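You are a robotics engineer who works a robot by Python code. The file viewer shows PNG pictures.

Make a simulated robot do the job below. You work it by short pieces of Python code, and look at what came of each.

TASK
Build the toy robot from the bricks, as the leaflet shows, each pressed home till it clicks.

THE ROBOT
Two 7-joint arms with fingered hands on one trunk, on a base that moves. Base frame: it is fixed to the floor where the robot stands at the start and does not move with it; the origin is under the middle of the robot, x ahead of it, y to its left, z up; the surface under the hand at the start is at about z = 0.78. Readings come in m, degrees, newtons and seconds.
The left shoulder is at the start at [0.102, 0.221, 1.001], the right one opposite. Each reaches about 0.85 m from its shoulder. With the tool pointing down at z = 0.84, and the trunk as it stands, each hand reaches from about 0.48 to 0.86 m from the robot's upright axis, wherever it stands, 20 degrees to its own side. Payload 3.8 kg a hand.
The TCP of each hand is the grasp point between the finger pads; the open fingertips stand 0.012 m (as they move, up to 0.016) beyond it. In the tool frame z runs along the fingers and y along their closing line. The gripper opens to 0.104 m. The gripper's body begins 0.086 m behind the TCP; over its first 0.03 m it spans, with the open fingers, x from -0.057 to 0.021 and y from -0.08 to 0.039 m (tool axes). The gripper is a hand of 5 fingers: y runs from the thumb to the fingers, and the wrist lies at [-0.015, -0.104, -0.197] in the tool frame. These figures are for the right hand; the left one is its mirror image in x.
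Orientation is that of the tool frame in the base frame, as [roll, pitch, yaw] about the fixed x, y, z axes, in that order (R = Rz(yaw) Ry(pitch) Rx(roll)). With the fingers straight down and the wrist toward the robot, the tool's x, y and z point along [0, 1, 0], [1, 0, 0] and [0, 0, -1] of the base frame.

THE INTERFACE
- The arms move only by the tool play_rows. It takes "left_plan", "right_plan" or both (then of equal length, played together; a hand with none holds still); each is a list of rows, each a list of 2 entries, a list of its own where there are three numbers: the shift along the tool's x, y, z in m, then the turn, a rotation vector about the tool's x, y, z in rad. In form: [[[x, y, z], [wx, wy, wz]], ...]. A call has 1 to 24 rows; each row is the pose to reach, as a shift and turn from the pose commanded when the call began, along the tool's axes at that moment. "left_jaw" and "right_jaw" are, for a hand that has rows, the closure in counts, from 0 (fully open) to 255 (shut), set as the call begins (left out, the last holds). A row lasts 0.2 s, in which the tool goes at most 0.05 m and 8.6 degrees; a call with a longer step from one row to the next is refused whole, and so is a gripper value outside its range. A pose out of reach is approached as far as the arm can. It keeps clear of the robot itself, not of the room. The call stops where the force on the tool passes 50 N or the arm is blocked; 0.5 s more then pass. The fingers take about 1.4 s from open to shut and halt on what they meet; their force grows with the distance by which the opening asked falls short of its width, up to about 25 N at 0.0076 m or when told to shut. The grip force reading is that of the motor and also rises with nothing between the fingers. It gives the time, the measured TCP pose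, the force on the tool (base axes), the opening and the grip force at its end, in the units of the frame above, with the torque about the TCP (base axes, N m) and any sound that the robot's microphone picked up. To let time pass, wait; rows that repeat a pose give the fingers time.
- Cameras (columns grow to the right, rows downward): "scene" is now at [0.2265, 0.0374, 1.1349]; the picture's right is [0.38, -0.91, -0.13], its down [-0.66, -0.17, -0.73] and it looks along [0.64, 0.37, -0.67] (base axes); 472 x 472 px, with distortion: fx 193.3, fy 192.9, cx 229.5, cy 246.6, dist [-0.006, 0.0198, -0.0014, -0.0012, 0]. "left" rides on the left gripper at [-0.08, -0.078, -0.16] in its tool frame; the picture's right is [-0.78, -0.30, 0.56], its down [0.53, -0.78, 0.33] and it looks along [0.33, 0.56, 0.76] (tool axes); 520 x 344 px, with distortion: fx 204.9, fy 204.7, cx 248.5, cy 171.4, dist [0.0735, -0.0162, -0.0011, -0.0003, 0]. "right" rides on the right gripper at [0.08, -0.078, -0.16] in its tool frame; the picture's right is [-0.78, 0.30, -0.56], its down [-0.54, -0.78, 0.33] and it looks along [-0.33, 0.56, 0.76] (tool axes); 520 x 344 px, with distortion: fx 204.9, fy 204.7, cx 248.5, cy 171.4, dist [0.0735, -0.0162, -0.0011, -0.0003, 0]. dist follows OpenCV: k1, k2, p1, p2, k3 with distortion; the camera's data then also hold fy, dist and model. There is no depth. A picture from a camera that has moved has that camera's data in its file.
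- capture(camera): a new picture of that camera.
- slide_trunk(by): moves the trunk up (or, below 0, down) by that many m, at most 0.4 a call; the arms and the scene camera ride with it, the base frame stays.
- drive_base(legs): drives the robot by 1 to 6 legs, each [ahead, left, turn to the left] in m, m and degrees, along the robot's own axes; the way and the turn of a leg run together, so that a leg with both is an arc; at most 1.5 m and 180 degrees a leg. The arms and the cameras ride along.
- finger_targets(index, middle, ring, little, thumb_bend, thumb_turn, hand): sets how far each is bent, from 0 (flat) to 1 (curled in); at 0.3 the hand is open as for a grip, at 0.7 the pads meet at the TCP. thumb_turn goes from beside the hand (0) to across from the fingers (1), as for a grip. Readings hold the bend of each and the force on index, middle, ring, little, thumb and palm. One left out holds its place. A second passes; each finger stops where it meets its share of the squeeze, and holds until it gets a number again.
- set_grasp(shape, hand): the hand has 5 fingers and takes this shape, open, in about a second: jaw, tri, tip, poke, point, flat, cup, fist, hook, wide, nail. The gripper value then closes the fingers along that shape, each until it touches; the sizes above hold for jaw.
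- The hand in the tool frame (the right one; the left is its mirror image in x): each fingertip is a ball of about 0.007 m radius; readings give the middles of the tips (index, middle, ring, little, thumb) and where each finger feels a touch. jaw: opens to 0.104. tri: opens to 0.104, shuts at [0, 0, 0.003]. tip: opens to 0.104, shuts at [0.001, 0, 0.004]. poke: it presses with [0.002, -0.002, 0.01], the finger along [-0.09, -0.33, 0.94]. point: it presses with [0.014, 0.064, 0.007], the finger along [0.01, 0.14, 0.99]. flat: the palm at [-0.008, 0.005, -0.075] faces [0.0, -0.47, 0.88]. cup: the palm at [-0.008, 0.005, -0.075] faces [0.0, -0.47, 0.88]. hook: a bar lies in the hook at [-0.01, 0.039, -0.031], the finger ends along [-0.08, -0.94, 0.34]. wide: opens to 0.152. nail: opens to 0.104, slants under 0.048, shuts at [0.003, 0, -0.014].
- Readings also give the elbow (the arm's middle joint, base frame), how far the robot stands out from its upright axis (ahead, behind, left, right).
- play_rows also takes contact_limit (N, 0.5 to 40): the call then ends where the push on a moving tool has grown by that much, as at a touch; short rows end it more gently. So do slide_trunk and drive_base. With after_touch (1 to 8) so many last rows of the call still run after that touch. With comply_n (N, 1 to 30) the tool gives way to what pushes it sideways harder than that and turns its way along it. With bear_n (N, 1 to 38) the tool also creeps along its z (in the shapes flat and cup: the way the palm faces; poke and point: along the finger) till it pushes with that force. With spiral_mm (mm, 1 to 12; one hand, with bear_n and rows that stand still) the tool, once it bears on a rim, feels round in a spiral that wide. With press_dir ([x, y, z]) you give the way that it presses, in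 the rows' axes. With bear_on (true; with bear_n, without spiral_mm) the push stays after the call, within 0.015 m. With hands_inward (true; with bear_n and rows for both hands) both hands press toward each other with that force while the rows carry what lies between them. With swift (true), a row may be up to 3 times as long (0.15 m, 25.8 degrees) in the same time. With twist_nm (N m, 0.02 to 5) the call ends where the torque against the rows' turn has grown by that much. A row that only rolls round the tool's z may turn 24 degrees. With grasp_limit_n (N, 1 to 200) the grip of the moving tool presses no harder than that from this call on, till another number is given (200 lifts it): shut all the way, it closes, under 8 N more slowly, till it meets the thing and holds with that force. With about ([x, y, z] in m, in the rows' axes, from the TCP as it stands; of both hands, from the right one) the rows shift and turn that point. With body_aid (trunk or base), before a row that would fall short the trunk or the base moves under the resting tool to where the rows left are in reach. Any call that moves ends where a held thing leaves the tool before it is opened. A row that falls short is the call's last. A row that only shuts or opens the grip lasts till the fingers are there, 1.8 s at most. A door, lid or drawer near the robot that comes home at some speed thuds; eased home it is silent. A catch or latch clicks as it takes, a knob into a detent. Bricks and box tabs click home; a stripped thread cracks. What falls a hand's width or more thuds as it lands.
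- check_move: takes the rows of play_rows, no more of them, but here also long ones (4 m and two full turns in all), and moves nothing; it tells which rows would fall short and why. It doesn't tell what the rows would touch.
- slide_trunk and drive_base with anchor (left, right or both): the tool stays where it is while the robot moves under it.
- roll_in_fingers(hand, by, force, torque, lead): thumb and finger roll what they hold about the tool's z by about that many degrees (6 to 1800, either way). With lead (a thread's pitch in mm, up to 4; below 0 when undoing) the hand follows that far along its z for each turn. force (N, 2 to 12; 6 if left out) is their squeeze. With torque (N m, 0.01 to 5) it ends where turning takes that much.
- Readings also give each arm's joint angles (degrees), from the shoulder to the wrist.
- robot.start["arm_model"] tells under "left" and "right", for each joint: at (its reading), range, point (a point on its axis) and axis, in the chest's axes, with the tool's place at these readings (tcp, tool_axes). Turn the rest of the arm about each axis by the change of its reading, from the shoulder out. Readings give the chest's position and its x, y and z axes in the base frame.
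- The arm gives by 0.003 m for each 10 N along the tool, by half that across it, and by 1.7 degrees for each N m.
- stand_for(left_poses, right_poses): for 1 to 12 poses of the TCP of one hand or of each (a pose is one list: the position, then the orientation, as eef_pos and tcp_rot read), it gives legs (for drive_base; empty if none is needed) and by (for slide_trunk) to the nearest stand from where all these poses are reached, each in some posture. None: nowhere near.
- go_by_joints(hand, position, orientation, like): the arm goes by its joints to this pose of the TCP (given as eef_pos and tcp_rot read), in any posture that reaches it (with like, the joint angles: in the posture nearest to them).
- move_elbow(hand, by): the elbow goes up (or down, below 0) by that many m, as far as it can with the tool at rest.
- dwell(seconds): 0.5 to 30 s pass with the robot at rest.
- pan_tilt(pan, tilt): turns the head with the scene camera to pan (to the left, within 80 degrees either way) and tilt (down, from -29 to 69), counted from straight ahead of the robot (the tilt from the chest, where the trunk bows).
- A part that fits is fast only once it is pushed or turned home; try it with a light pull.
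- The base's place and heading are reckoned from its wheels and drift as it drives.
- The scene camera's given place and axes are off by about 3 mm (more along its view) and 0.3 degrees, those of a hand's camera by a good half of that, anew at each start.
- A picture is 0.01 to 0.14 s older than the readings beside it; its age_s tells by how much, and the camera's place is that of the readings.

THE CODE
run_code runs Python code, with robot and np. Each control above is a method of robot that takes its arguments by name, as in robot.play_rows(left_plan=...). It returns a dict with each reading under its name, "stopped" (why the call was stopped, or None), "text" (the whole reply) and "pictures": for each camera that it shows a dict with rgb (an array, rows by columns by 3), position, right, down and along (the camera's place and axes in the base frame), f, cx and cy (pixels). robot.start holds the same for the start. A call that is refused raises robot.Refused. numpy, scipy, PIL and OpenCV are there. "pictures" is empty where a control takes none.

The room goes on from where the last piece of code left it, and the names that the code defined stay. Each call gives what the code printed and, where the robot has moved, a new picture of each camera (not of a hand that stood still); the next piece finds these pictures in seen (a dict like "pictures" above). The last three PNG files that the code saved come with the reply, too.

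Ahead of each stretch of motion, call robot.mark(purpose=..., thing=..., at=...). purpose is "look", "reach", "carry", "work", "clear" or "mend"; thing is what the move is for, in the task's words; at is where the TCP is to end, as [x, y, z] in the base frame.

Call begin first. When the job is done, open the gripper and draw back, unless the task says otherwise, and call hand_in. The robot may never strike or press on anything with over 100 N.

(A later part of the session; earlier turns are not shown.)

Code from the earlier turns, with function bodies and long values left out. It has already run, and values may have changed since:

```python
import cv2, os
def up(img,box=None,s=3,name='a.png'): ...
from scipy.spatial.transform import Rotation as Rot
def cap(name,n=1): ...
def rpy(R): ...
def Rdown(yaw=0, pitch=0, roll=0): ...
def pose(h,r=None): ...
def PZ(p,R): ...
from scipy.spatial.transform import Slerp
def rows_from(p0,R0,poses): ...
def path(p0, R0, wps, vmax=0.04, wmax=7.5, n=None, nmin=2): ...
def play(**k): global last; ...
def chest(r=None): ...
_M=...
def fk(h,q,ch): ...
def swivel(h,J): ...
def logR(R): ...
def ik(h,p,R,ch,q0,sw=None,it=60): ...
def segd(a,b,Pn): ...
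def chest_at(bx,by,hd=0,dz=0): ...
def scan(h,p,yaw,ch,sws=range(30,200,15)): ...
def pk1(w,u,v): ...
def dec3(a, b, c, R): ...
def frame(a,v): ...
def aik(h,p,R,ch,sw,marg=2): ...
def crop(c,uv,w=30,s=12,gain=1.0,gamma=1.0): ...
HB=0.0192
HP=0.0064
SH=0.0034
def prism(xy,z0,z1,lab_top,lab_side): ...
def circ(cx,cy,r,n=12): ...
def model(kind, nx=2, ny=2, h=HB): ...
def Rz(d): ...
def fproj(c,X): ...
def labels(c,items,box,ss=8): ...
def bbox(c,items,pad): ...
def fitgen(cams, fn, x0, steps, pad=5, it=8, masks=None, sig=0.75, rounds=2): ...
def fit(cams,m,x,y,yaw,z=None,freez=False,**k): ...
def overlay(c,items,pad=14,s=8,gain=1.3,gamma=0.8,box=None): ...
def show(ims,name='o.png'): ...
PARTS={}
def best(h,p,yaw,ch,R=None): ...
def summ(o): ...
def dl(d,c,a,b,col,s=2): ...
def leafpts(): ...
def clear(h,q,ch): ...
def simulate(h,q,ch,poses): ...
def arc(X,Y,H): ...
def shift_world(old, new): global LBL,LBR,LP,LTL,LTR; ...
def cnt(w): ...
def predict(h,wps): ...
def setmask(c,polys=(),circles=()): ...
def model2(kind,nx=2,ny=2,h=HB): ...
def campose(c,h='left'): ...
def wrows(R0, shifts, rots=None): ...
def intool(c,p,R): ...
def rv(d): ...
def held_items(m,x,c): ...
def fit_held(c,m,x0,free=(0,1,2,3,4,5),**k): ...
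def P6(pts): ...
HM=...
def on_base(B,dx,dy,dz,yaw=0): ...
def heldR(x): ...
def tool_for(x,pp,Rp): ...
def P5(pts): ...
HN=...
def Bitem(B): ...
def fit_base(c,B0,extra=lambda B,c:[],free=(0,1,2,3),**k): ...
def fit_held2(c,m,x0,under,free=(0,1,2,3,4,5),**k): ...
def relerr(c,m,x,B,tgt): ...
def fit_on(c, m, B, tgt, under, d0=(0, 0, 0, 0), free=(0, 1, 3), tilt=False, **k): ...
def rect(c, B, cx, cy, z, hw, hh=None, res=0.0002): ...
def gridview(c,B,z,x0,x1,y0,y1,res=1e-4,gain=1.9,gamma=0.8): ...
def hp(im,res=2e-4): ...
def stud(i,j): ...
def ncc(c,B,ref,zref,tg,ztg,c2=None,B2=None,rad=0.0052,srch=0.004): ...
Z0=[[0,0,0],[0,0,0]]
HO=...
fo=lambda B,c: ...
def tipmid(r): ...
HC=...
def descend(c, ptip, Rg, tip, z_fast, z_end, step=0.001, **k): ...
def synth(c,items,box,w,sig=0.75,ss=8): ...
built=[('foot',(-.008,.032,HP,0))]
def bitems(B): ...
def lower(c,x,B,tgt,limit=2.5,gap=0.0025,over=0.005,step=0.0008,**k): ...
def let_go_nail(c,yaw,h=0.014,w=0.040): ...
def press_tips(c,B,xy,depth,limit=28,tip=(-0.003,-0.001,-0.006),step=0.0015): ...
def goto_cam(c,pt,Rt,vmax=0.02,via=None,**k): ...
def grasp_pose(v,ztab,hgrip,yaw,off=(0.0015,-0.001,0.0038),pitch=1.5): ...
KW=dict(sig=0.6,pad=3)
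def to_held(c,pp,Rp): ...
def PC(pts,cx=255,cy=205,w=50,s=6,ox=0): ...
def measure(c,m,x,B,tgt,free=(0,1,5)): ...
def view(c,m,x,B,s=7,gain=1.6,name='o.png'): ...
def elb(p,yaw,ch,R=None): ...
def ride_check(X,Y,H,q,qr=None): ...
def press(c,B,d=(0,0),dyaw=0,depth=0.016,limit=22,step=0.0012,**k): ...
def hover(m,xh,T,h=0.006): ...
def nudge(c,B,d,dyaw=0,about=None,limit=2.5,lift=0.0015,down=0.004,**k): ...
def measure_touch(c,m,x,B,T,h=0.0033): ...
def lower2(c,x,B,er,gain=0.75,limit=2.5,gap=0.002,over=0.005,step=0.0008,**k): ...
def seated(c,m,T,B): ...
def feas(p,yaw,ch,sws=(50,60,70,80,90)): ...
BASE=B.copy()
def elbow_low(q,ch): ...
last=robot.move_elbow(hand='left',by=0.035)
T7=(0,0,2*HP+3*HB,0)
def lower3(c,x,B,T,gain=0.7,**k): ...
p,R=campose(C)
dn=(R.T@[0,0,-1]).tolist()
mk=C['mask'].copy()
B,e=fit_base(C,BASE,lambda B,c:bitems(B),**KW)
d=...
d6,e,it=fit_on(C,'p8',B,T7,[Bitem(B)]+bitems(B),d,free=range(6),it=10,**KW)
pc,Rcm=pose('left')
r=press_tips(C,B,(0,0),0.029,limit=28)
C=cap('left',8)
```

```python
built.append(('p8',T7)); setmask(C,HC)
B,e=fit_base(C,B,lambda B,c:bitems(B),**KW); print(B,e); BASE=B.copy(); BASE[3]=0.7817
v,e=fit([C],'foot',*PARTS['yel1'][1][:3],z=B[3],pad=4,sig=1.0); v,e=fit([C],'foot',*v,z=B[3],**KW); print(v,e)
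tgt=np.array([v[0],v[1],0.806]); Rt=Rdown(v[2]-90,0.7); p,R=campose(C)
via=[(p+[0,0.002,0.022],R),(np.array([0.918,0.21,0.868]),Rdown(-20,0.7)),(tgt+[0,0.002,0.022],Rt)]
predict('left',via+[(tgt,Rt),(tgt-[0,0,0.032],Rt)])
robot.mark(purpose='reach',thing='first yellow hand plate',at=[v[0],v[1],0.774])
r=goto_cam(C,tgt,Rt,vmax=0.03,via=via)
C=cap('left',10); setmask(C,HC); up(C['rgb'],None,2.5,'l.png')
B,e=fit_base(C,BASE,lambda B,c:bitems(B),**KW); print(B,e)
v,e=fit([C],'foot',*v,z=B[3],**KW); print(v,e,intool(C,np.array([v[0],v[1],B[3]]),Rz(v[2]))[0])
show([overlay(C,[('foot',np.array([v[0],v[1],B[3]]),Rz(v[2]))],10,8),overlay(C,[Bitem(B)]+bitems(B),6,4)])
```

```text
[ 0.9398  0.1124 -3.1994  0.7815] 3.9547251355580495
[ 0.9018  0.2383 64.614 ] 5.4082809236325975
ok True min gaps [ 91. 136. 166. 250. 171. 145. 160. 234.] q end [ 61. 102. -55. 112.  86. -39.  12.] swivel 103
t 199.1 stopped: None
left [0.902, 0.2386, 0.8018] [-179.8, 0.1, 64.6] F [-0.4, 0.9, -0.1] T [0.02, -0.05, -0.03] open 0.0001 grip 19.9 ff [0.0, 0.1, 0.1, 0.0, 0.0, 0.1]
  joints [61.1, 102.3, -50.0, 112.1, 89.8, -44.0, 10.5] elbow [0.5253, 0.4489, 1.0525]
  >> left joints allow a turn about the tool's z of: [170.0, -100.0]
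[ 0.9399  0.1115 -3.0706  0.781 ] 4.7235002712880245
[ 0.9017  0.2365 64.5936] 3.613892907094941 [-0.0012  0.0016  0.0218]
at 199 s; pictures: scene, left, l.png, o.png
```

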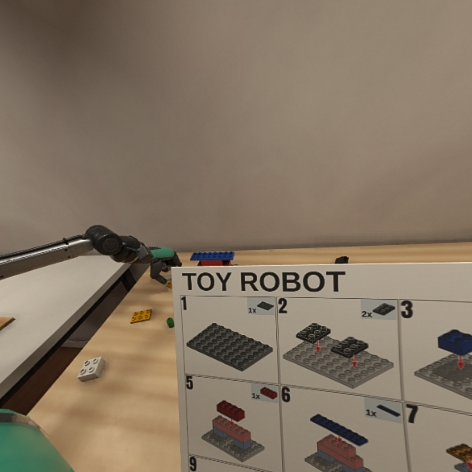

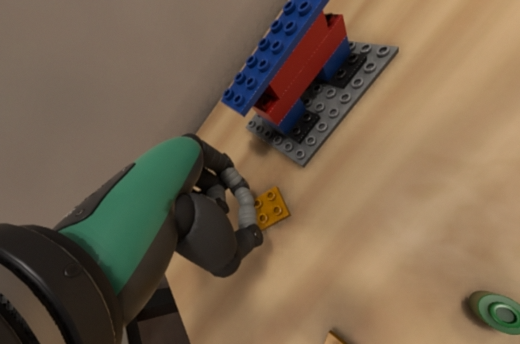

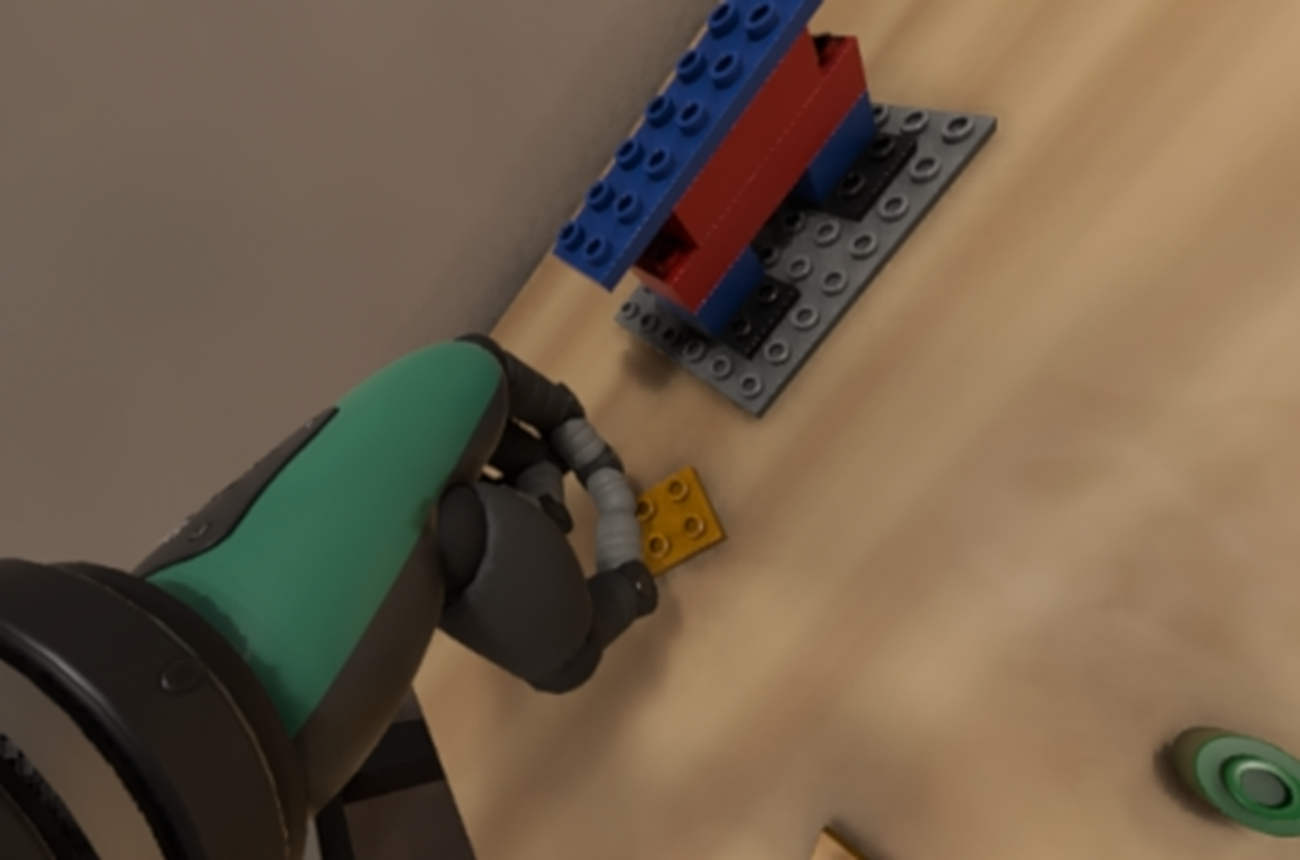

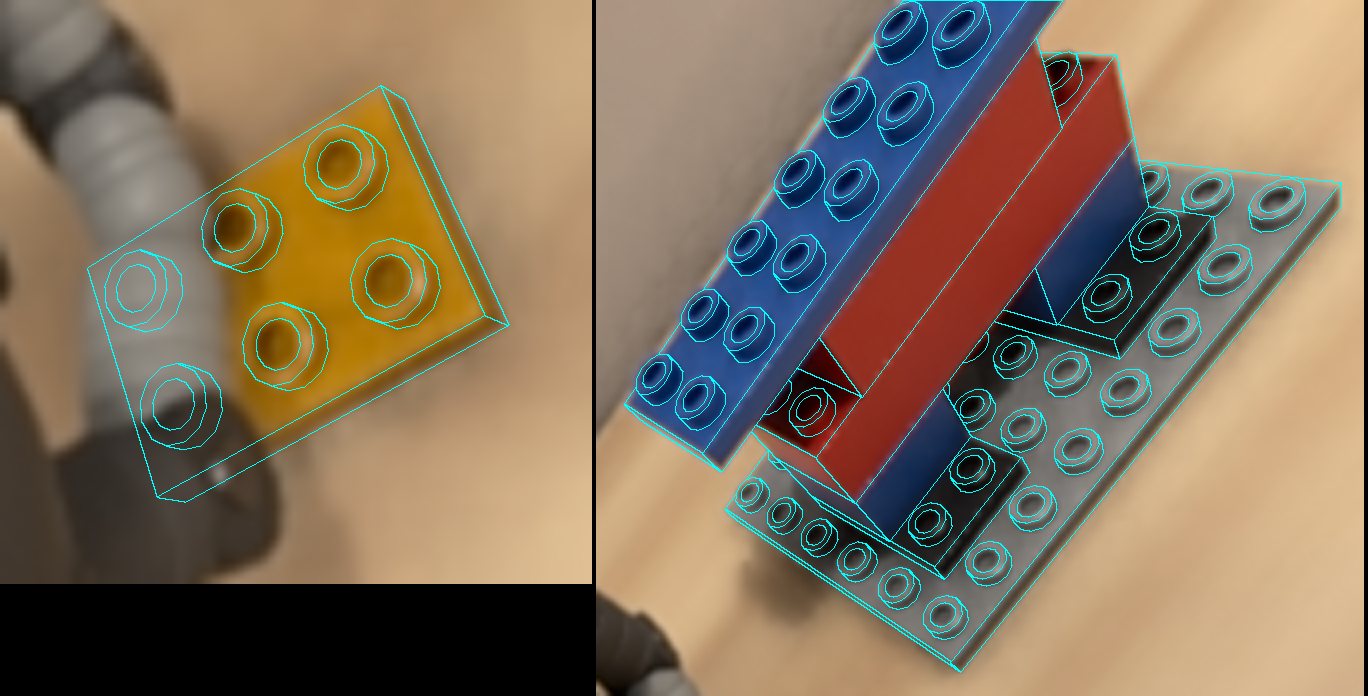

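```python
r=descend(C,[v[0],v[1],0],Rdown(v[2]-90,0.7),[0.0,-0.0005,-0.006],0.019,0.034,contact_limit=3,left_jaw=cnt(0.043)); print(r['left_fingertips'])
Cg=cap('left',6)
assert r['stopped'] and abs(r['left_eef_pos'][2]-0.774)<0.0025
r=play(left_plan=[Z0,Z0,Z0],left_jaw=255,grasp_limit_n=5,bear_n=3); print(r['left_fingertips'])
p,R=pose('left')
robot.mark(purpose='carry',thing='first yellow hand plate',at=[0.929,0.064,0.855])
r=play(left_plan=wrows(R,[[0,0,d/1000] for d in (1,4,10,18,26,32)])); print(r['left_fingertips'])
C=cap('left',12); setmask(C,HM)
def fit_nail(C,m,rz=0,rys=(2,8,14)):
    o=[]
    for ry in rys:
        x,e=fit_held(C,m,[0.0005,-0.0015,-0.004,0.7,ry,rz],free=(0,1,4,5),it=10,**KW); o.append((e,x)); print(x,round(e,2))
    x=min(o,key=lambda t:t[0])[1]; x6,e=fit_held(C,m,x,it=10,**KW); print('6dof',x6,e); return x,x6
x,x6=fit_nail(C,'foot')
show([crop(Cg,(255,205),40,6,1.4,0.8),overlay(C,held_items('foot',x,C),10,8)])
```

```text
t 202.4 stopped: stopped in row 14 (left hand): the force on the tool changed by as much as was asked; the commanded pose now lies on the row's line, as far along as the tool got
left [0.9036, 0.2371, 0.7731] [178.9, 0.1, 64.7] F [0.6, 0.1, 1.2] T [-0.01, -0.01, -0.03] open 0.043 grip 0.0 ff [0.6, 0.1, 0.1, 0.0, 0.6, 0.0]
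  joints [58.9, 101.5, -52.7, 112.2, 86.1, -38.6, 12.5] elbow [0.5276, 0.4479, 1.0458]
  >> left_touch: [[-0.0055, 0.0254, -0.0062], -, -, -, [0.0011, -0.0243, -0.0069]]
  >> left joints allow a turn about the tool's z of: [170.0, -160.0]
  >> stopped in row 14 (left hand): the force on the tool changed by as much as was asked; the commanded pose now lies on the row's line, as far along as the tool got
[[-0.001, 0.0278, -0.0134], [0.009, -0.004, -0.0474], [0.0246, -0.0068, -0.0558], [0.0362, -0.0087, -0.0619], [-0.001, -0.0295, -0.0152]]
t 203.9 stopped: None
left [0.9034, 0.2374, 0.7729] [178.9, 0.1, 64.7] F [-0.8, 1.4, 3.2] T [-0.01, -0.01, 0.01] open 0.0268 grip 5.3 ff [6.9, 0.1, 0.1, 0.1, 7.5, 0.1]
  joints [58.8, 101.5, -52.8, 112.1, 86.1, -38.5, 12.4] elbow [0.5276, 0.4479, 1.0458]
  >> left_mean force: [-0.45, 0.84, 2.86]
  >> left_touch: [[-0.0021, 0.0148, -0.0112], -, -, -, [-0.0005, -0.0172, -0.0106]]
  >> right_mean force: [-0.02, -0.02, 0.26]
  >> left joints allow a turn about the tool's z of: [170.0, -160.0]
[[-0.0026, 0.0202, -0.0145], [0.008, -0.0048, -0.0517], [0.0241, -0.0062, -0.0598], [0.0361, -0.0078, -0.0659], [-0.0021, -0.0227, -0.0153]]
t 205.5 stopped: None
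left [0.9024, 0.2358, 0.8032] [179.0, 0.1, 64.7] F [-0.9, 0.1, 0.4] T [-0.01, 0.01, -0.02] open 0.0259 grip 4.6 ff [5.0, 0.1, 0.0, 0.1, 5.0, 0.1]
  joints [60.6, 102.7, -49.8, 112.6, 89.3, -42.6, 11.1] elbow [0.5254, 0.4482, 1.0507]
  >> left_touch: [[-0.001, 0.0151, -0.01], -, -, -, [0.0001, -0.016, -0.0091]]
  >> left joints allow a turn about the tool's z of: [170.0, -90.0]
[[-0.0029, 0.0204, -0.013], [0.0093, -0.0023, -0.0568], [0.0252, -0.0066, -0.0635], [0.0359, -0.0061, -0.0682], [-0.0024, -0.0214, -0.0149]]
[ 0.0011 -0.0002 -0.004   0.7     6.4915  0.4165] 4.06
[ 0.0011 -0.0002 -0.004   0.7     6.5569  0.4225] 4.06
[-0.0012 -0.0016 -0.004   0.7     4.8152  1.4996] 5.84
6dof [-0.0002 -0.0019 -0.0066  2.3159  6.0694  0.157 ] 3.943787757187435
at 206 s; pictures: scene, left, o.png
```

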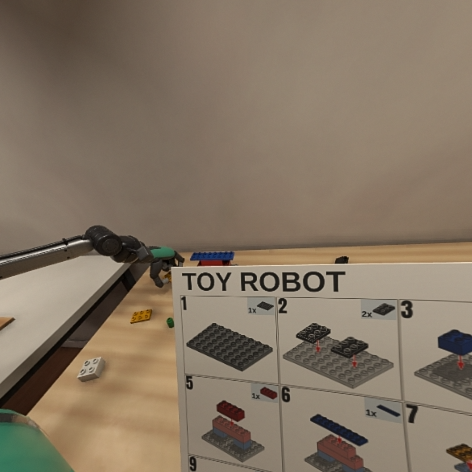

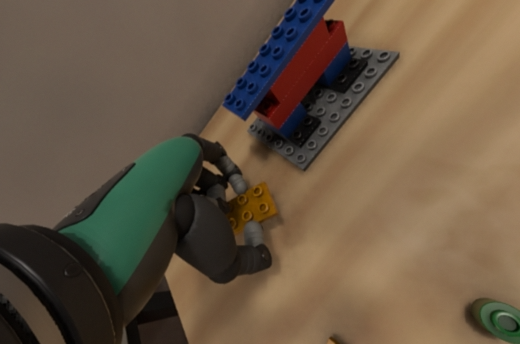

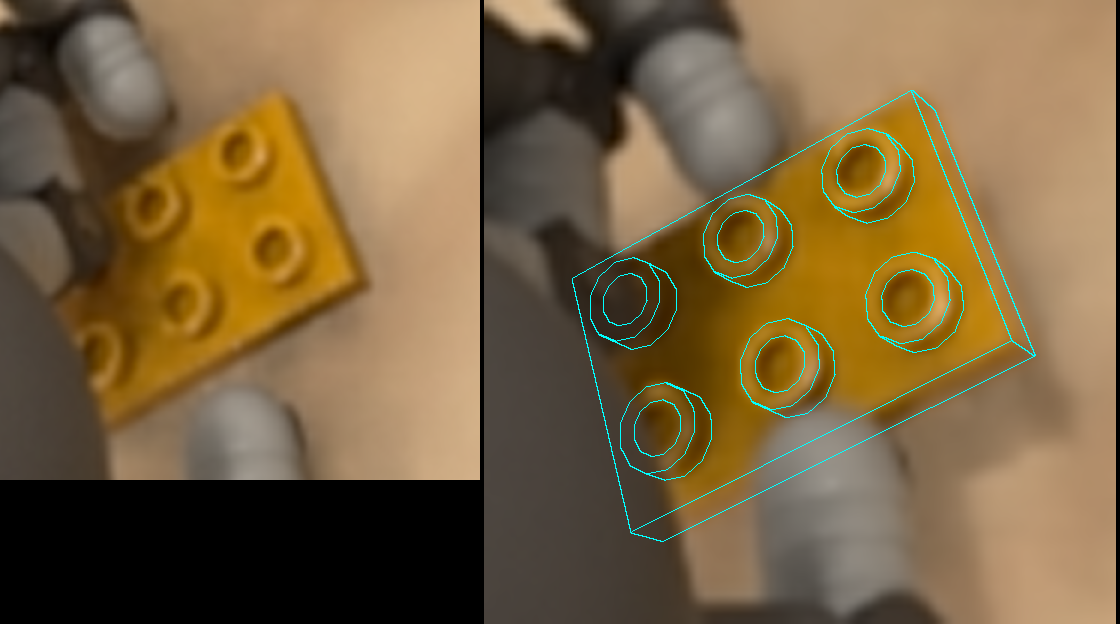

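```python
xh=np.array([0.0004,-0.0011,-0.0053,1.3,9.0,0.3]); HY=2*HP+3*HB+HP-HB+0; HY=T7[2]+HP
T8=(-0.008,-0.048,HY,0); print(HY)
pt,Rt=hover('foot',xh,T8,0.009); print(pt,rpy(Rt))
p,R=campose(C); Rm_=Slerp([0,1],Rot.from_matrix([R,Rt]))([0.25,0.75]).as_matrix()
via=[(np.array([0.895,0.232,0.865]),Rm_[0]),(np.array([0.915,0.15,0.893]),Rm_[1]),(pt+[0,0.008,0.013],Rt)]
predict('left',via+[(pt,Rt)])
r=goto_cam(C,pt,Rt,vmax=0.028,via=via); print(r['left_fingertips'])
C=cap('left',12); setmask(C,HN); print(campose(C)[0])
def localB(c,B,its,extra):
    mk=c['mask'].copy(); c['mask']=mk*cv2.dilate((labels(c,its,(0,0,520,344),1)>0).astype(np.uint8),np.ones((5,5),np.uint8))
    B2,e=fit_base(c,B,lambda B,c:bitems(B)+extra,free=(0,1,2),**KW); c['mask']=mk; print('local B',B2,(B2-B)*[1000,1000,1,1000],round(e,2)); return B2
B,x2,er=measure(C,'foot',xh,BASE,T8,free=(0,1,4,5))
B=localB(C,B,bitems(B)[-1:],held_items('foot',x2,C)); print(relerr(C,'foot',x2,B,T8))
x6,e=fit_held2(C,'foot',x2,[Bitem(B)]+bitems(B),it=10,**KW); print(x6,e,relerr(C,'foot',x6,B,T8)); view(C,'foot',x2,B,s=9)
```

```text
0.07680000000000001
[0.9278 0.0637 0.8658] [178.6892   8.9992  -3.0025]
ok True min gaps [ 91. 119. 149. 185. 245. 235. 179. 215.] q end [ 86.  50. -44.  71. 103. -97. -50.] swivel 59
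t 208.4 stopped: None
left [0.927, 0.0661, 0.8649] [178.6, 9.1, -2.8] F [0.5, 0.3, 0.2] T [0.0, -0.01, -0.01] open 0.0254 grip 5.0 ff [4.7, 0.0, 0.0, 0.0, 4.6, 0.0]
  joints [85.7, 50.5, -43.7, 70.7, 103.4, -96.5, -50.3] elbow [0.6952, 0.3065, 0.9508]
  >> left_touch: [[0.0008, 0.015, -0.0085], -, -, -, [0.0013, -0.0156, -0.0086]]
  >> left joints allow a turn about the tool's z of: [30.0, -210.0]
[[-0.0029, 0.0204, -0.013], [0.0093, -0.0023, -0.0568], [0.0252, -0.0066, -0.0635], [0.0359, -0.0061, -0.0682], [-0.0024, -0.0214, -0.0149]]
[0.9268 0.0661 0.8651]
B [ 0.9409  0.1137 -2.8305  0.7795] 5.31 held [ 0.4016 -1.351  -5.3     1.3    13.3189  0.273 ] 5.74 
  err mm [-2.5141  1.2723 13.9805] deg [-0.0404 -4.2464 -0.0871]
local B [ 0.9409  0.1137 -2.8481  0.7795] [-0.0561  0.0548 -0.0176  0.    ] 4.15
(array([-2.441 ,  1.2171, 13.9805]), array([-0.0398, -4.2464, -0.0695]))
[ 0.0007 -0.0017 -0.0049  4.6626 13.931  -0.5289] 5.182355951662695 (array([-2.2215,  1.6028, 13.5745]), array([ 3.2739, -4.8732,  0.4736]))
at 208 s; pictures: scene, left, o.png
```

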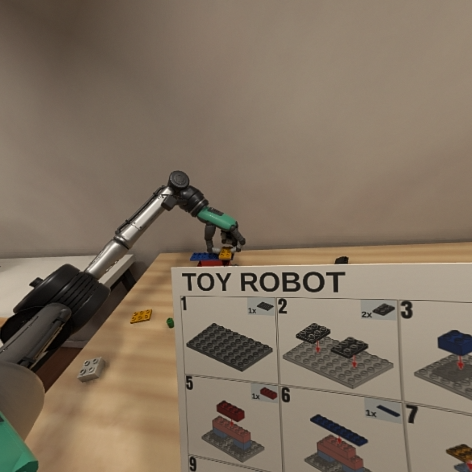

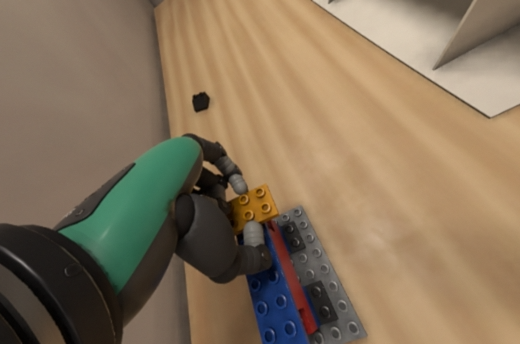

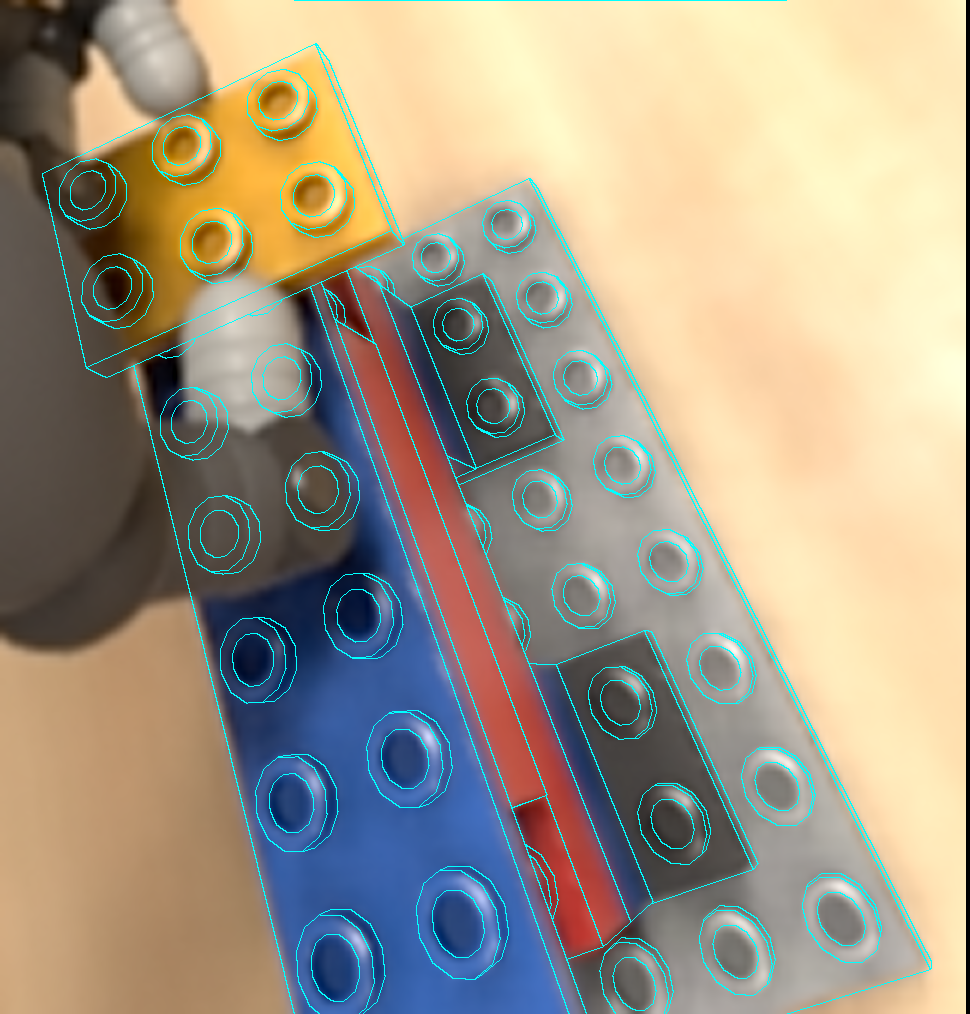

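```python
pt,Rt=tool_for(x2,*on_base(B,*T8))
robot.mark(purpose='work',thing='yellow 2x3 plate',at=[float(v) for v in pt])
r=lower3(C,x2,B,T8)
C=cap('left'); setmask(C,HN)
B,x2,d=measure_touch(C,'foot',x2,B,T8)
```

```text
t 210.2 stopped: stopped in row 7 (left hand): the force on the tool changed by as much as was asked; the commanded pose now lies on the row's line, as far along as the tool got
left [0.9301, 0.0638, 0.8554] [178.4, 13.2, -2.8] F [-0.4, 0.8, 0.7] T [0.02, -0.05, 0.04] open 0.0255 grip 4.9 ff [5.2, 0.0, 0.0, 0.0, 5.2, 0.1]
  joints [86.6, 47.6, -44.4, 64.8, 103.7, -99.0, -51.0] elbow [0.7018, 0.2876, 0.9499]
  >> left_touch: [[0.0006, 0.0147, -0.008], -, -, -, [0.0014, -0.0164, -0.0082]]
  >> left joints allow a turn about the tool's z of: [30.0, -200.0]
  >> stopped in row 7 (left hand): the force on the tool changed by as much as was asked; the commanded pose now lies on the row's line, as far along as the tool got
B [ 0.9426  0.1137 -2.5244  0.7812] 4.99 held [ 0.1478 -1.4469 -5.3     1.3    13.3189  0.2365] 5.6 
  err mm [-0.5252 -0.0554  4.2302] deg [-0.1792 -0.2827 -0.3199]
  level at 3.3 mm [-0.3976 -0.4696  3.3    -0.4363  0.      0.    ] 5.49
at 210 s; pictures: scene, left
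```

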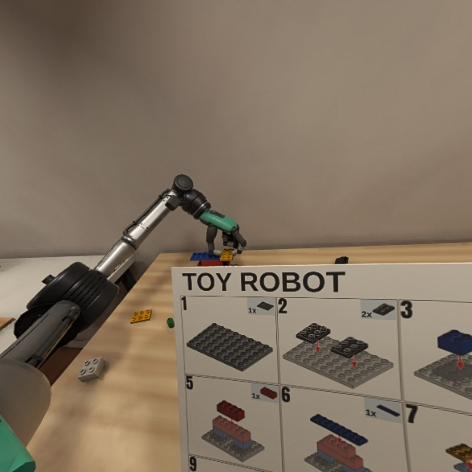

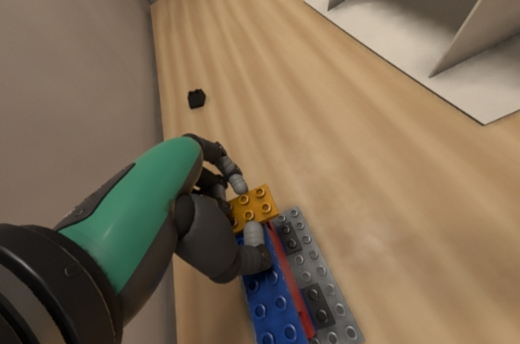

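```python
view(C,'foot',x2,B)
```

```text
at 210 s; pictures: o.png
```

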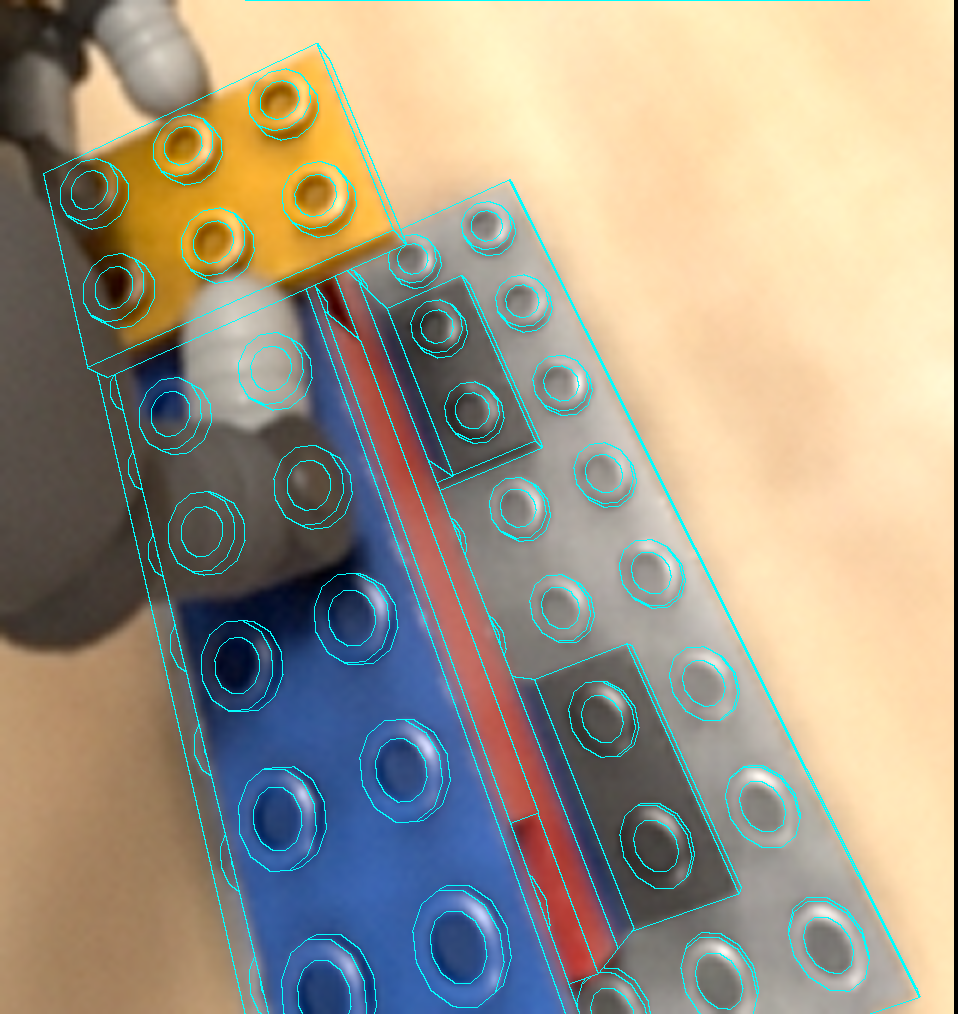

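```python
r=let_go_nail(C,-93,0.017,0.040)
C=cap('left'); setmask(C,HO)
B,e=fit_base(C,B,lambda B,c:bitems(B)+[('foot',*on_base(B,T8[0],T8[1],T8[2]+SH,0))],**KW)
d,e,it=fit_on(C,'foot',B,T8,[Bitem(B)]+bitems(B),(0,0,0.0033,0),**KW); print(B,d*[1000,1000,1000,1,1,1],e)
its=[Bitem(B)]+bitems(B)+[it] if isinstance(it,tuple) else [Bitem(B)]+bitems(B)+list(it)
b=bbox(C,its,6); b=(max(b[0],205),b[1],b[2],b[3]); show([overlay(C,its,box=b,s=6,gain=1.6)])
```

```text
t 212.5 stopped: None
left [0.9307, 0.0637, 0.8726] [179.4, 0.2, -2.9] F [0.5, 1.4, 0.4] T [0.02, 0.01, 0.01] open 0.0402 grip 0.0 ff [0.0, 0.0, 0.0, 0.0, 0.0, 0.0]
  joints [83.7, 53.7, -41.9, 78.6, 100.3, -91.3, -51.4] elbow [0.6832, 0.3223, 0.9458]
  >> left joints allow a turn about the tool's z of: [50.0, -230.0]
[ 0.9417  0.1128 -2.6214  0.7806] [-0.1498 -0.2185  3.3     0.275   0.      0.    ] 5.295929746580335
at 213 s; pictures: scene, left, o.png
```

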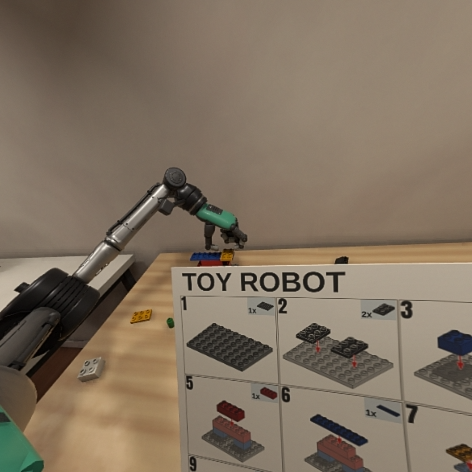

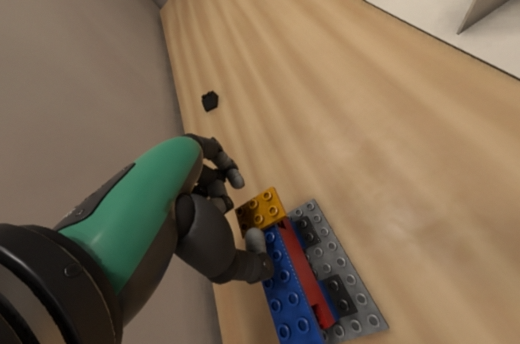

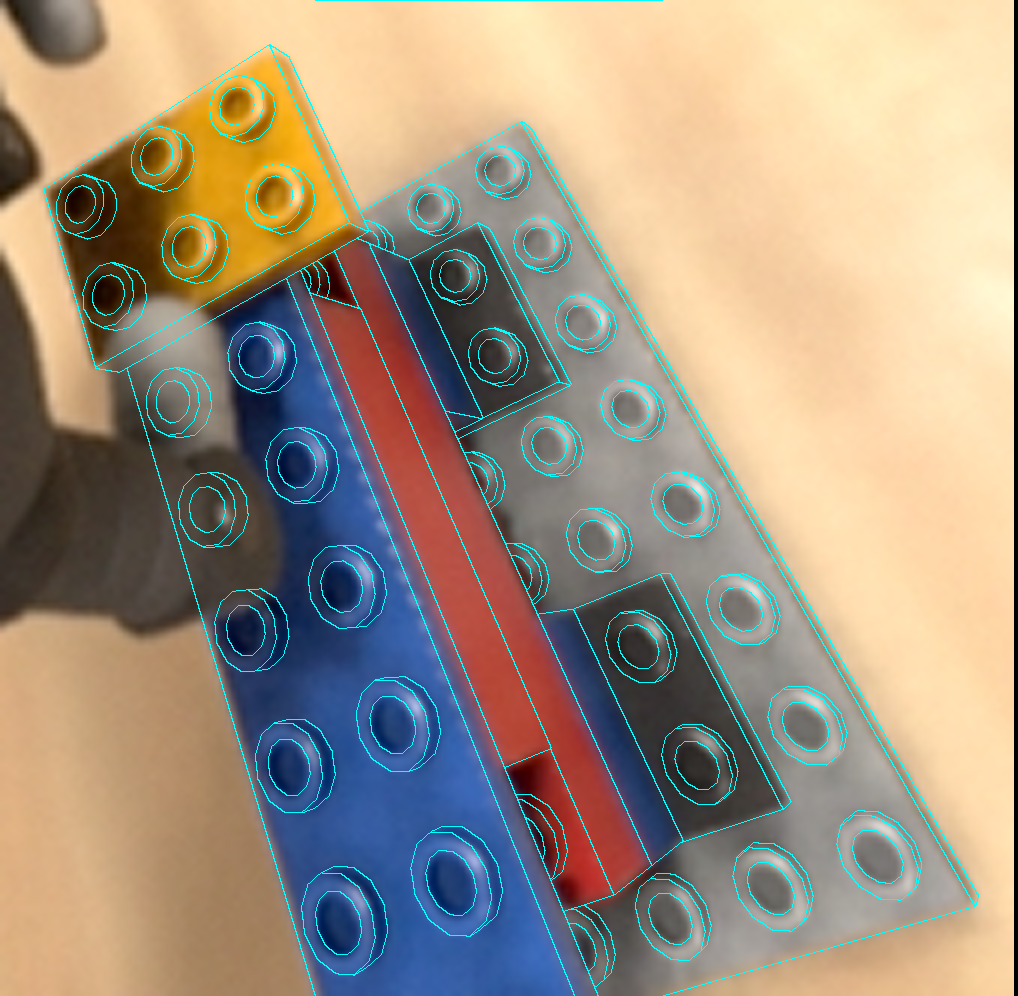

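```python
pb=campose(C)[0].copy()
r=press_tips(C,B,(0.0,-0.046),0.027,limit=24)
print(r['text'][-400:])
```

```text
lat [0.0105 0.0016 0.    ]
t 214.6 stopped: None
left [0.9307, 0.0637, 0.8722] [179.5, 0.5, -2.9] F [-0.5, -0.4, 0.2] T [-0.02, -0.01, 0.01] open 0.0 grip 2.0 ff [0.0, 0.0, 0.0, 0.0, 0.0, 0.1]
  joints [83.7, 53.7, -41.9, 78.5, 100.4, -91.4, -51.5] elbow [0.6857, 0.3212, 0.9462]
  >> left_mean force: [-0.02, 0.01, -0.03]
  >> right_mean force: [0.04, 0.0, -0.1]
  >> left joints allow a turn about the tool's z of: [50.0, -230.0]
t 218.2 stopped: None
left [0.9409, 0.0652, 0.8577] [179.1, -0.6, -2.8] F [2.0, 1.0, 19.5] T [0.09, 0.02, 0.0] open 0.0 grip 19.3 ff [0.0, 0.1, 0.0, 0.0, 0.0, 0.1]
  joints [82.6, 52.7, -41.9, 76.0, 99.3, -90.0, -54.2] elbow [0.6866, 0.3153, 0.9424]
  >> left joints allow a turn about the tool's z of: [50.0, -230.0]
  >> heard: click
 [0.2519, -0.5302, 1.0646]
left joints allow a turn about the tool's z of: [50.0, -230.0]
trunk travel left (down, up): [-0.106, 0.351]
robot x, y, heading: [0.2703, -0.0036, -19.9]
stands out: [0.674, 0.369, 0.511, 0.571]
chest position: [0.3247, -0.0239, 1.0209]
chest axes: [[0.8924, -0.3254, -0.3128], [0.3428, 0.9394, 0.0008], [0.2935, -0.1079, 0.9498]]
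head pan, tilt: [28.0, 15.1]
heard: click
at 218 s; pictures: scene, left
```

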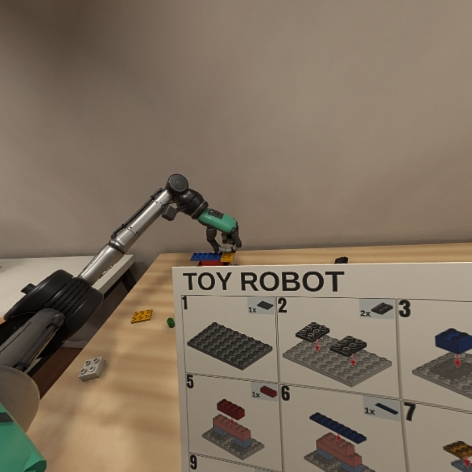

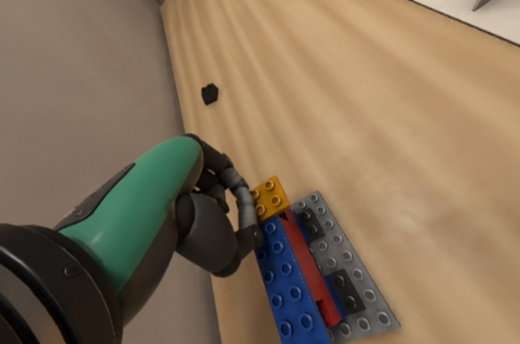

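```python
C=cap('left'); setmask(C,HC)
B,d=seated(C,'foot',T8,B)
for h in (0,0.0033):
    d,e,it=fit_on(C,'foot',B,T8,[Bitem(B)]+bitems(B),(0,0,h,0),**KW); print(h,d*[1000,1000,1000,1,1,1],e)
print(PARTS)
```

```text
[ 0.9419  0.1119 -2.684   0.7809] offset if seated [-0.1019 -0.1513  0.     -0.0128  0.      0.    ] 4.95
0 [-0.1019 -0.1513  0.     -0.0128  0.      0.    ] 4.953278568981007
0.0033 [-0.225  -0.4409  3.3    -0.2492  0.      0.    ] 6.946654637371595
{'foot1': ('foot', array([  1.008 ,   0.3211, -73.6753])), 'foot2': ('foot', array([ 0.9192, -0.3416, 32.9085])), 'blue1': ('b22', array([ 0.6818,  0.1052, -5.5041])), 'blue2': ('b22', array([ 0.9256, -0.0773, -6.4567])), 'r6': ('r6', array([  0.5505,   0.1755, -90.556 ])), 'r4': ('r4', array([ 0.5465,  0.3248, 30.0111])), 'p8': ('p8', array([ 0.8403, -0.0802, -3.0674])), 'yel1': ('foot', array([ 0.9024,  0.2394, 64.1816])), 'yel2': ('foot', array([  0.7837,   0.2854, -76.7777])), 'white': ('b22', array([ 0.6521,  0.3185, 15.7955])), 'green': ('green', array([ 0.7605,  0.1935, 51.0538])), 'base': ('base', array([ 0.9388,  0.1131, -3.2479])), 'slope': ('slope', array([  0.9694,  -0.2503, 244.0864]))}
at 218 s; pictures: none, as the robot has not moved
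```

```python
built.append(('foot',T8)); BASE=B.copy()
v=PARTS['yel2'][1]; ch=chest(); print(_M['left'][5].T)
for yaw in (13,-167):
    for z in (0.774,0.82):
        Rg=Rdown(yaw,0.7); p=np.array([v[0],v[1],z])
        sol=[(sw,q) for sw in range(0,180,10) for q in aik('left',p,Rg,ch,sw)]
        print(yaw,z,[(sw,q.round().tolist(),round(elbow_low(q,ch),3)) for sw,q in sol][::2])
print(last['left_joint angles'])
print(swivel('left',fk('left',np.array(last['left_joint angles']),ch)[2]))
```

```text
[[ -66.  -23. -147.    2. -164. -115. -172.]
 [ 170.  147.  147.  144.  164.  115.  172.]]
13 0.774 [(0, [21.0, 3.0, 44.0, 141.0, 7.0, -107.0, -6.0], np.float64(-0.118)), (20, [8.0, 17.0, 42.0, 141.0, 21.0, -103.0, 12.0], np.float64(-0.114)), (30, [1.0, 24.0, 42.0, 141.0, 27.0, -99.0, 20.0], np.float64(-0.096)), (40, [-7.0, 31.0, 43.0, 141.0, 32.0, -95.0, 28.0], np.float64(-0.07)), (50, [-15.0, 38.0, 46.0, 141.0, 37.0, -90.0, 35.0], np.float64(-0.035)), (50, [165.0, 142.0, -134.0, 141.0, 37.0, -90.0, 35.0], np.float64(-0.035)), (60, [-25.0, 45.0, 51.0, 141.0, 41.0, -84.0, 42.0], np.float64(0.008)), (60, [155.0, 135.0, -129.0, 141.0, 41.0, -84.0, 42.0], np.float64(0.008)), (70, [-37.0, 51.0, 57.0, 141.0, 45.0, -78.0, 49.0], np.float64(0.056)), (70, [143.0, 129.0, -123.0, 141.0, 45.0, -78.0, 49.0], np.float64(0.056)), (80, [-51.0, 55.0, 67.0, 141.0, 48.0, -72.0, 55.0], np.float64(0.109)), (80, [129.0, 125.0, -113.0, 141.0, 48.0, -72.0, 55.0], np.float64(0.109)), (90, [112.0, 122.0, -101.0, 141.0, 50.0, -65.0, 61.0], np.float64(0.161)), (100, [93.0, 121.0, -87.0, 141.0, 51.0, -58.0, 68.0], np.float64(0.205)), (110, [74.0, 123.0, -74.0, 141.0, 52.0, -51.0, 74.0], np.float64(0.245)), (120, [58.0, 126.0, -62.0, 141.0, 52.0, -44.0, 82.0], np.float64(0.284)), (130, [45.0, 131.0, -54.0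, 141.0, 49.0, -37.0, 91.0], np.float64(0.32)), (140, [34.0, 138.0, -49.0, 141.0, 45.0, -31.0, 101.0], np.float64(0.353)), (150, [25.0, 144.0, -45.0, 141.0, 37.0, -25.0, 116.0], np.float64(0.382))]
13 0.82 [(20, [14.0, 24.0, 43.0, 141.0, 24.0, -113.0, 14.0], np.float64(-0.101)), (30, [7.0, 31.0, 44.0, 141.0, 32.0, -108.0, 22.0], np.float64(-0.084)), (40, [-2.0, 38.0, 47.0, 141.0, 38.0, -103.0, 30.0], np.float64(-0.057)), (50, [-12.0, 44.0, 51.0, 141.0, 44.0, -97.0, 37.0], np.float64(-0.021)), (60, [-23.0, 50.0, 58.0, 141.0, 49.0, -91.0, 43.0], np.float64(0.022)), (60, [157.0, 130.0, -122.0, 141.0, 49.0, -91.0, 43.0], np.float64(0.022)), (70, [-37.0, 54.0, 67.0, 141.0, 53.0, -84.0, 48.0], np.float64(0.072)), (70, [143.0, 126.0, -113.0, 141.0, 53.0, -84.0, 48.0], np.float64(0.072)), (80, [-54.0, 57.0, 78.0, 141.0, 57.0, -76.0, 54.0], np.float64(0.126)), (80, [126.0, 123.0, -102.0, 141.0, 57.0, -76.0, 54.0], np.float64(0.126)), (90, [108.0, 122.0, -88.0, 141.0, 60.0, -69.0, 59.0], np.float64(0.183)), (100, [90.0, 123.0, -75.0, 141.0, 62.0, -61.0, 63.0], np.float64(0.224)), (110, [74.0, 127.0, -64.0, 141.0, 64.0, -53.0, 68.0], np.float64(0.263)), (120, [60.0, 132.0, -56.0, 141.0, 66.0, -45.0, 73.0], np.float64(0.302)), (130, [49.0, 138.0, -50.0, 141.0, 66.0, -37.0, 79.0], np.float64(0.338)), (140, [40.0, 144.0, -46.0, 141.0, 64.0, -29.0, 86.0], np.float64(0.372))]
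-167 0.774 [(100, [143.0, 82.0, -135.0, 92.0, 119.0, -108.0, -137.0], np.float64(0.189)), (100, [-37.0, 98.0, 45.0, 92.0, 119.0, -108.0, -137.0], np.float64(0.189)), (110, [-16.0, 104.0, 18.0, 92.0, 125.0, -103.0, -141.0], np.float64(0.216)), (120, [-11.0, 112.0, 6.0, 92.0, 132.0, -97.0, -145.0], np.float64(0.243)), (130, [-10.0, 119.0, -1.0, 92.0, 139.0, -92.0, -150.0], np.float64(0.268)), (140, [-11.0, 127.0, -7.0, 92.0, 146.0, -88.0, -156.0], np.float64(0.292)), (150, [-13.0, 134.0, -12.0, 92.0, 154.0, -85.0, -162.0], np.float64(0.313)), (160, [-15.0, 142.0, -17.0, 92.0, 162.0, -82.0, -168.0], np.float64(0.331))]
-167 0.82 [(100, [-16.0, 100.0, 29.0, 93.0, 123.0, -112.0, -136.0], np.float64(0.211)), (110, [-5.0, 107.0, 11.0, 93.0, 129.0, -107.0, -140.0], np.float64(0.238)), (120, [-2.0, 115.0, 2.0, 93.0, 135.0, -102.0, -145.0], np.float64(0.264)), (130, [-3.0, 122.0, -4.0, 93.0, 142.0, -97.0, -150.0], np.float64(0.29)), (140, [-4.0, 130.0, -9.0, 93.0, 149.0, -93.0, -156.0], np.float64(0.314)), (150, [-6.0, 137.0, -14.0, 93.0, 156.0, -90.0, -162.0], np.float64(0.335)), (160, [-9.0, 144.0, -19.0, 93.0, -17.0, 88.0, 12.0], np.float64(0.353))]
[82.6, 52.7, -41.9, 76.0, 99.3, -90.0, -54.2]
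59.50637284024534
at 218 s; pictures: none, as the robot has not moved
```

```python
p0,R0=pose('left')
pc=pb+np.array([0.0105,0.0016,-0.026]); pc=pc+(p0-campose(C)[0]); print(p0,pc)
Rg=Rdown(13,0.7)
wps=[(np.array([p0[0],p0[1],0.885]),R0),(np.array([0.90,0.13,0.915]),Rdown(-72,0.7)),(np.array([0.82,0.245,0.885]),Rdown(-15,0.7)),(np.array([v[0],v[1],0.815]),Rg)]
ps=path(pc,R0,wps,vmax=0.04); print(len(ps))
Q=simulate('left',last['left_joint angles'],ch,ps)
for (q,ok),(p,R) in list(zip(Q,ps))[::2]+[(Q[-1],ps[-1])]:
    J=fk('left',q,ch)[2]; print(p.round(3),q.round(),ok,round(swivel('left',J)),round(elbow_low(q,ch),3),J[3].round(2),(clear('left',q,ch).min()*1000).round())
r=robot.check_move(left_plan=rows_from(pc,R0,ps)); print(r['text'][:800])
```

```text
[0.9409 0.0652 0.8577] [0.941  0.0665 0.8459]
20
[0.941 0.066 0.856] [ 82.  53. -42.  76.  99. -90. -55.] True 60 0.095 [0.68 0.32 0.94] 95.0
[0.936 0.073 0.897] [ 86.  54. -41.  77. 100. -93. -50.] True 58 0.108 [0.68 0.32 0.96] 95.0
[0.906 0.121 0.914] [ 79.  69. -36.  93. 103. -85. -34.] True 65 0.122 [0.64 0.38 0.97] 95.0
[0.885 0.153 0.914] [ 72.  83. -34. 103. 105. -75. -24.] True 75 0.154 [0.59 0.42 1.  ] 95.0
[0.866 0.181 0.91 ] [ 67.  97. -36. 112. 108. -64. -14.] True 88 0.201 [0.54 0.44 1.04] 95.0
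[0.849 0.206 0.903] [ 67. 109. -40. 119. 107. -55.  -2.] True 97 0.237 [0.49 0.45 1.08] 95.0
[0.833 0.229 0.894] [ 66. 119. -44. 126. 102. -48.  12.] True 105 0.262 [0.45 0.45 1.11] 95.0
[0.816 0.25  0.882] [ 65. 126. -47. 132.  94. -44.  29.] True 111 0.284 [0.43 0.44 1.13] 95.0
[0.8   0.269 0.854] [ 62. 132. -50. 137.  81. -41.  51.] True 118 0.302 [0.41 0.43 1.15] 95.0
[0.786 0.283 0.82 ] [ 60. 132. -55. 141.  66. -44.  72.] True 120 0.304 [0.42 0.43 1.15] 95.0
[0.784 0.285 0.815] [ 59. 132. -56. 142.  64. -44.  74.] True 121 0.302 [0.42 0.43 1.15] 95.0
every row is in reach
left fingertips at the last pose, as now bent (base frame): [[0.788, 0.281, 0.834], [0.78, 0.292, 0.877], [0.775, 0.308, 0.884], [0.77, 0.319, 0.89], [0.778, 0.281, 0.835]]
at 218 s; pictures: scene
```

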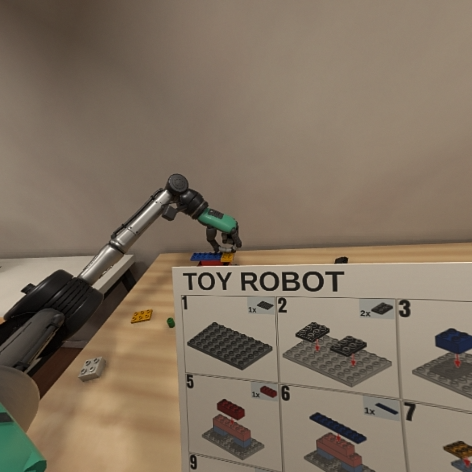

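```python
robot.mark(purpose='reach',thing='second yellow 2x3 plate',at=[float(v[0]),float(v[1]),0.774])
r=play(left_plan=rows_from(pc,R0,ps))
C=cap('left'); setmask(C,HC)
w,e=fit([C],'foot',*v,z=0.781,freez=True,**KW); print(w,e)
w2,e=fit([C],'foot',*v,z=0.781,**KW); print(w2,e)
its=[('foot',np.array([w[0],w[1],w[3]]),Rz(w[2]))]
show([overlay(C,its,s=8,gain=1.3)])
print(elbow_low(np.array(last['left_joint angles']),chest()))
```

```text
t 222.7 stopped: None
left [0.7832, 0.2851, 0.8173] [-180.0, -0.6, 102.8] F [-0.5, 0.2, -0.8] T [-0.02, 0.0, 0.02] open 0.0 grip 20.0 ff [0.0, 0.0, 0.0, 0.1, 0.1, 0.0]
  joints [63.7, 130.6, -56.7, 141.8, 66.4, -47.8, 71.0] elbow [0.4142, 0.4292, 1.1419]
  >> left joints allow a turn about the tool's z of: [20.0, -70.0]
[  0.7858   0.2849 -76.4355   0.782 ] 4.0927497984764
[  0.7841   0.2844 -75.7659] 7.147499724026702
0.2914130396589232
at 223 s; pictures: scene, left, o.png
```

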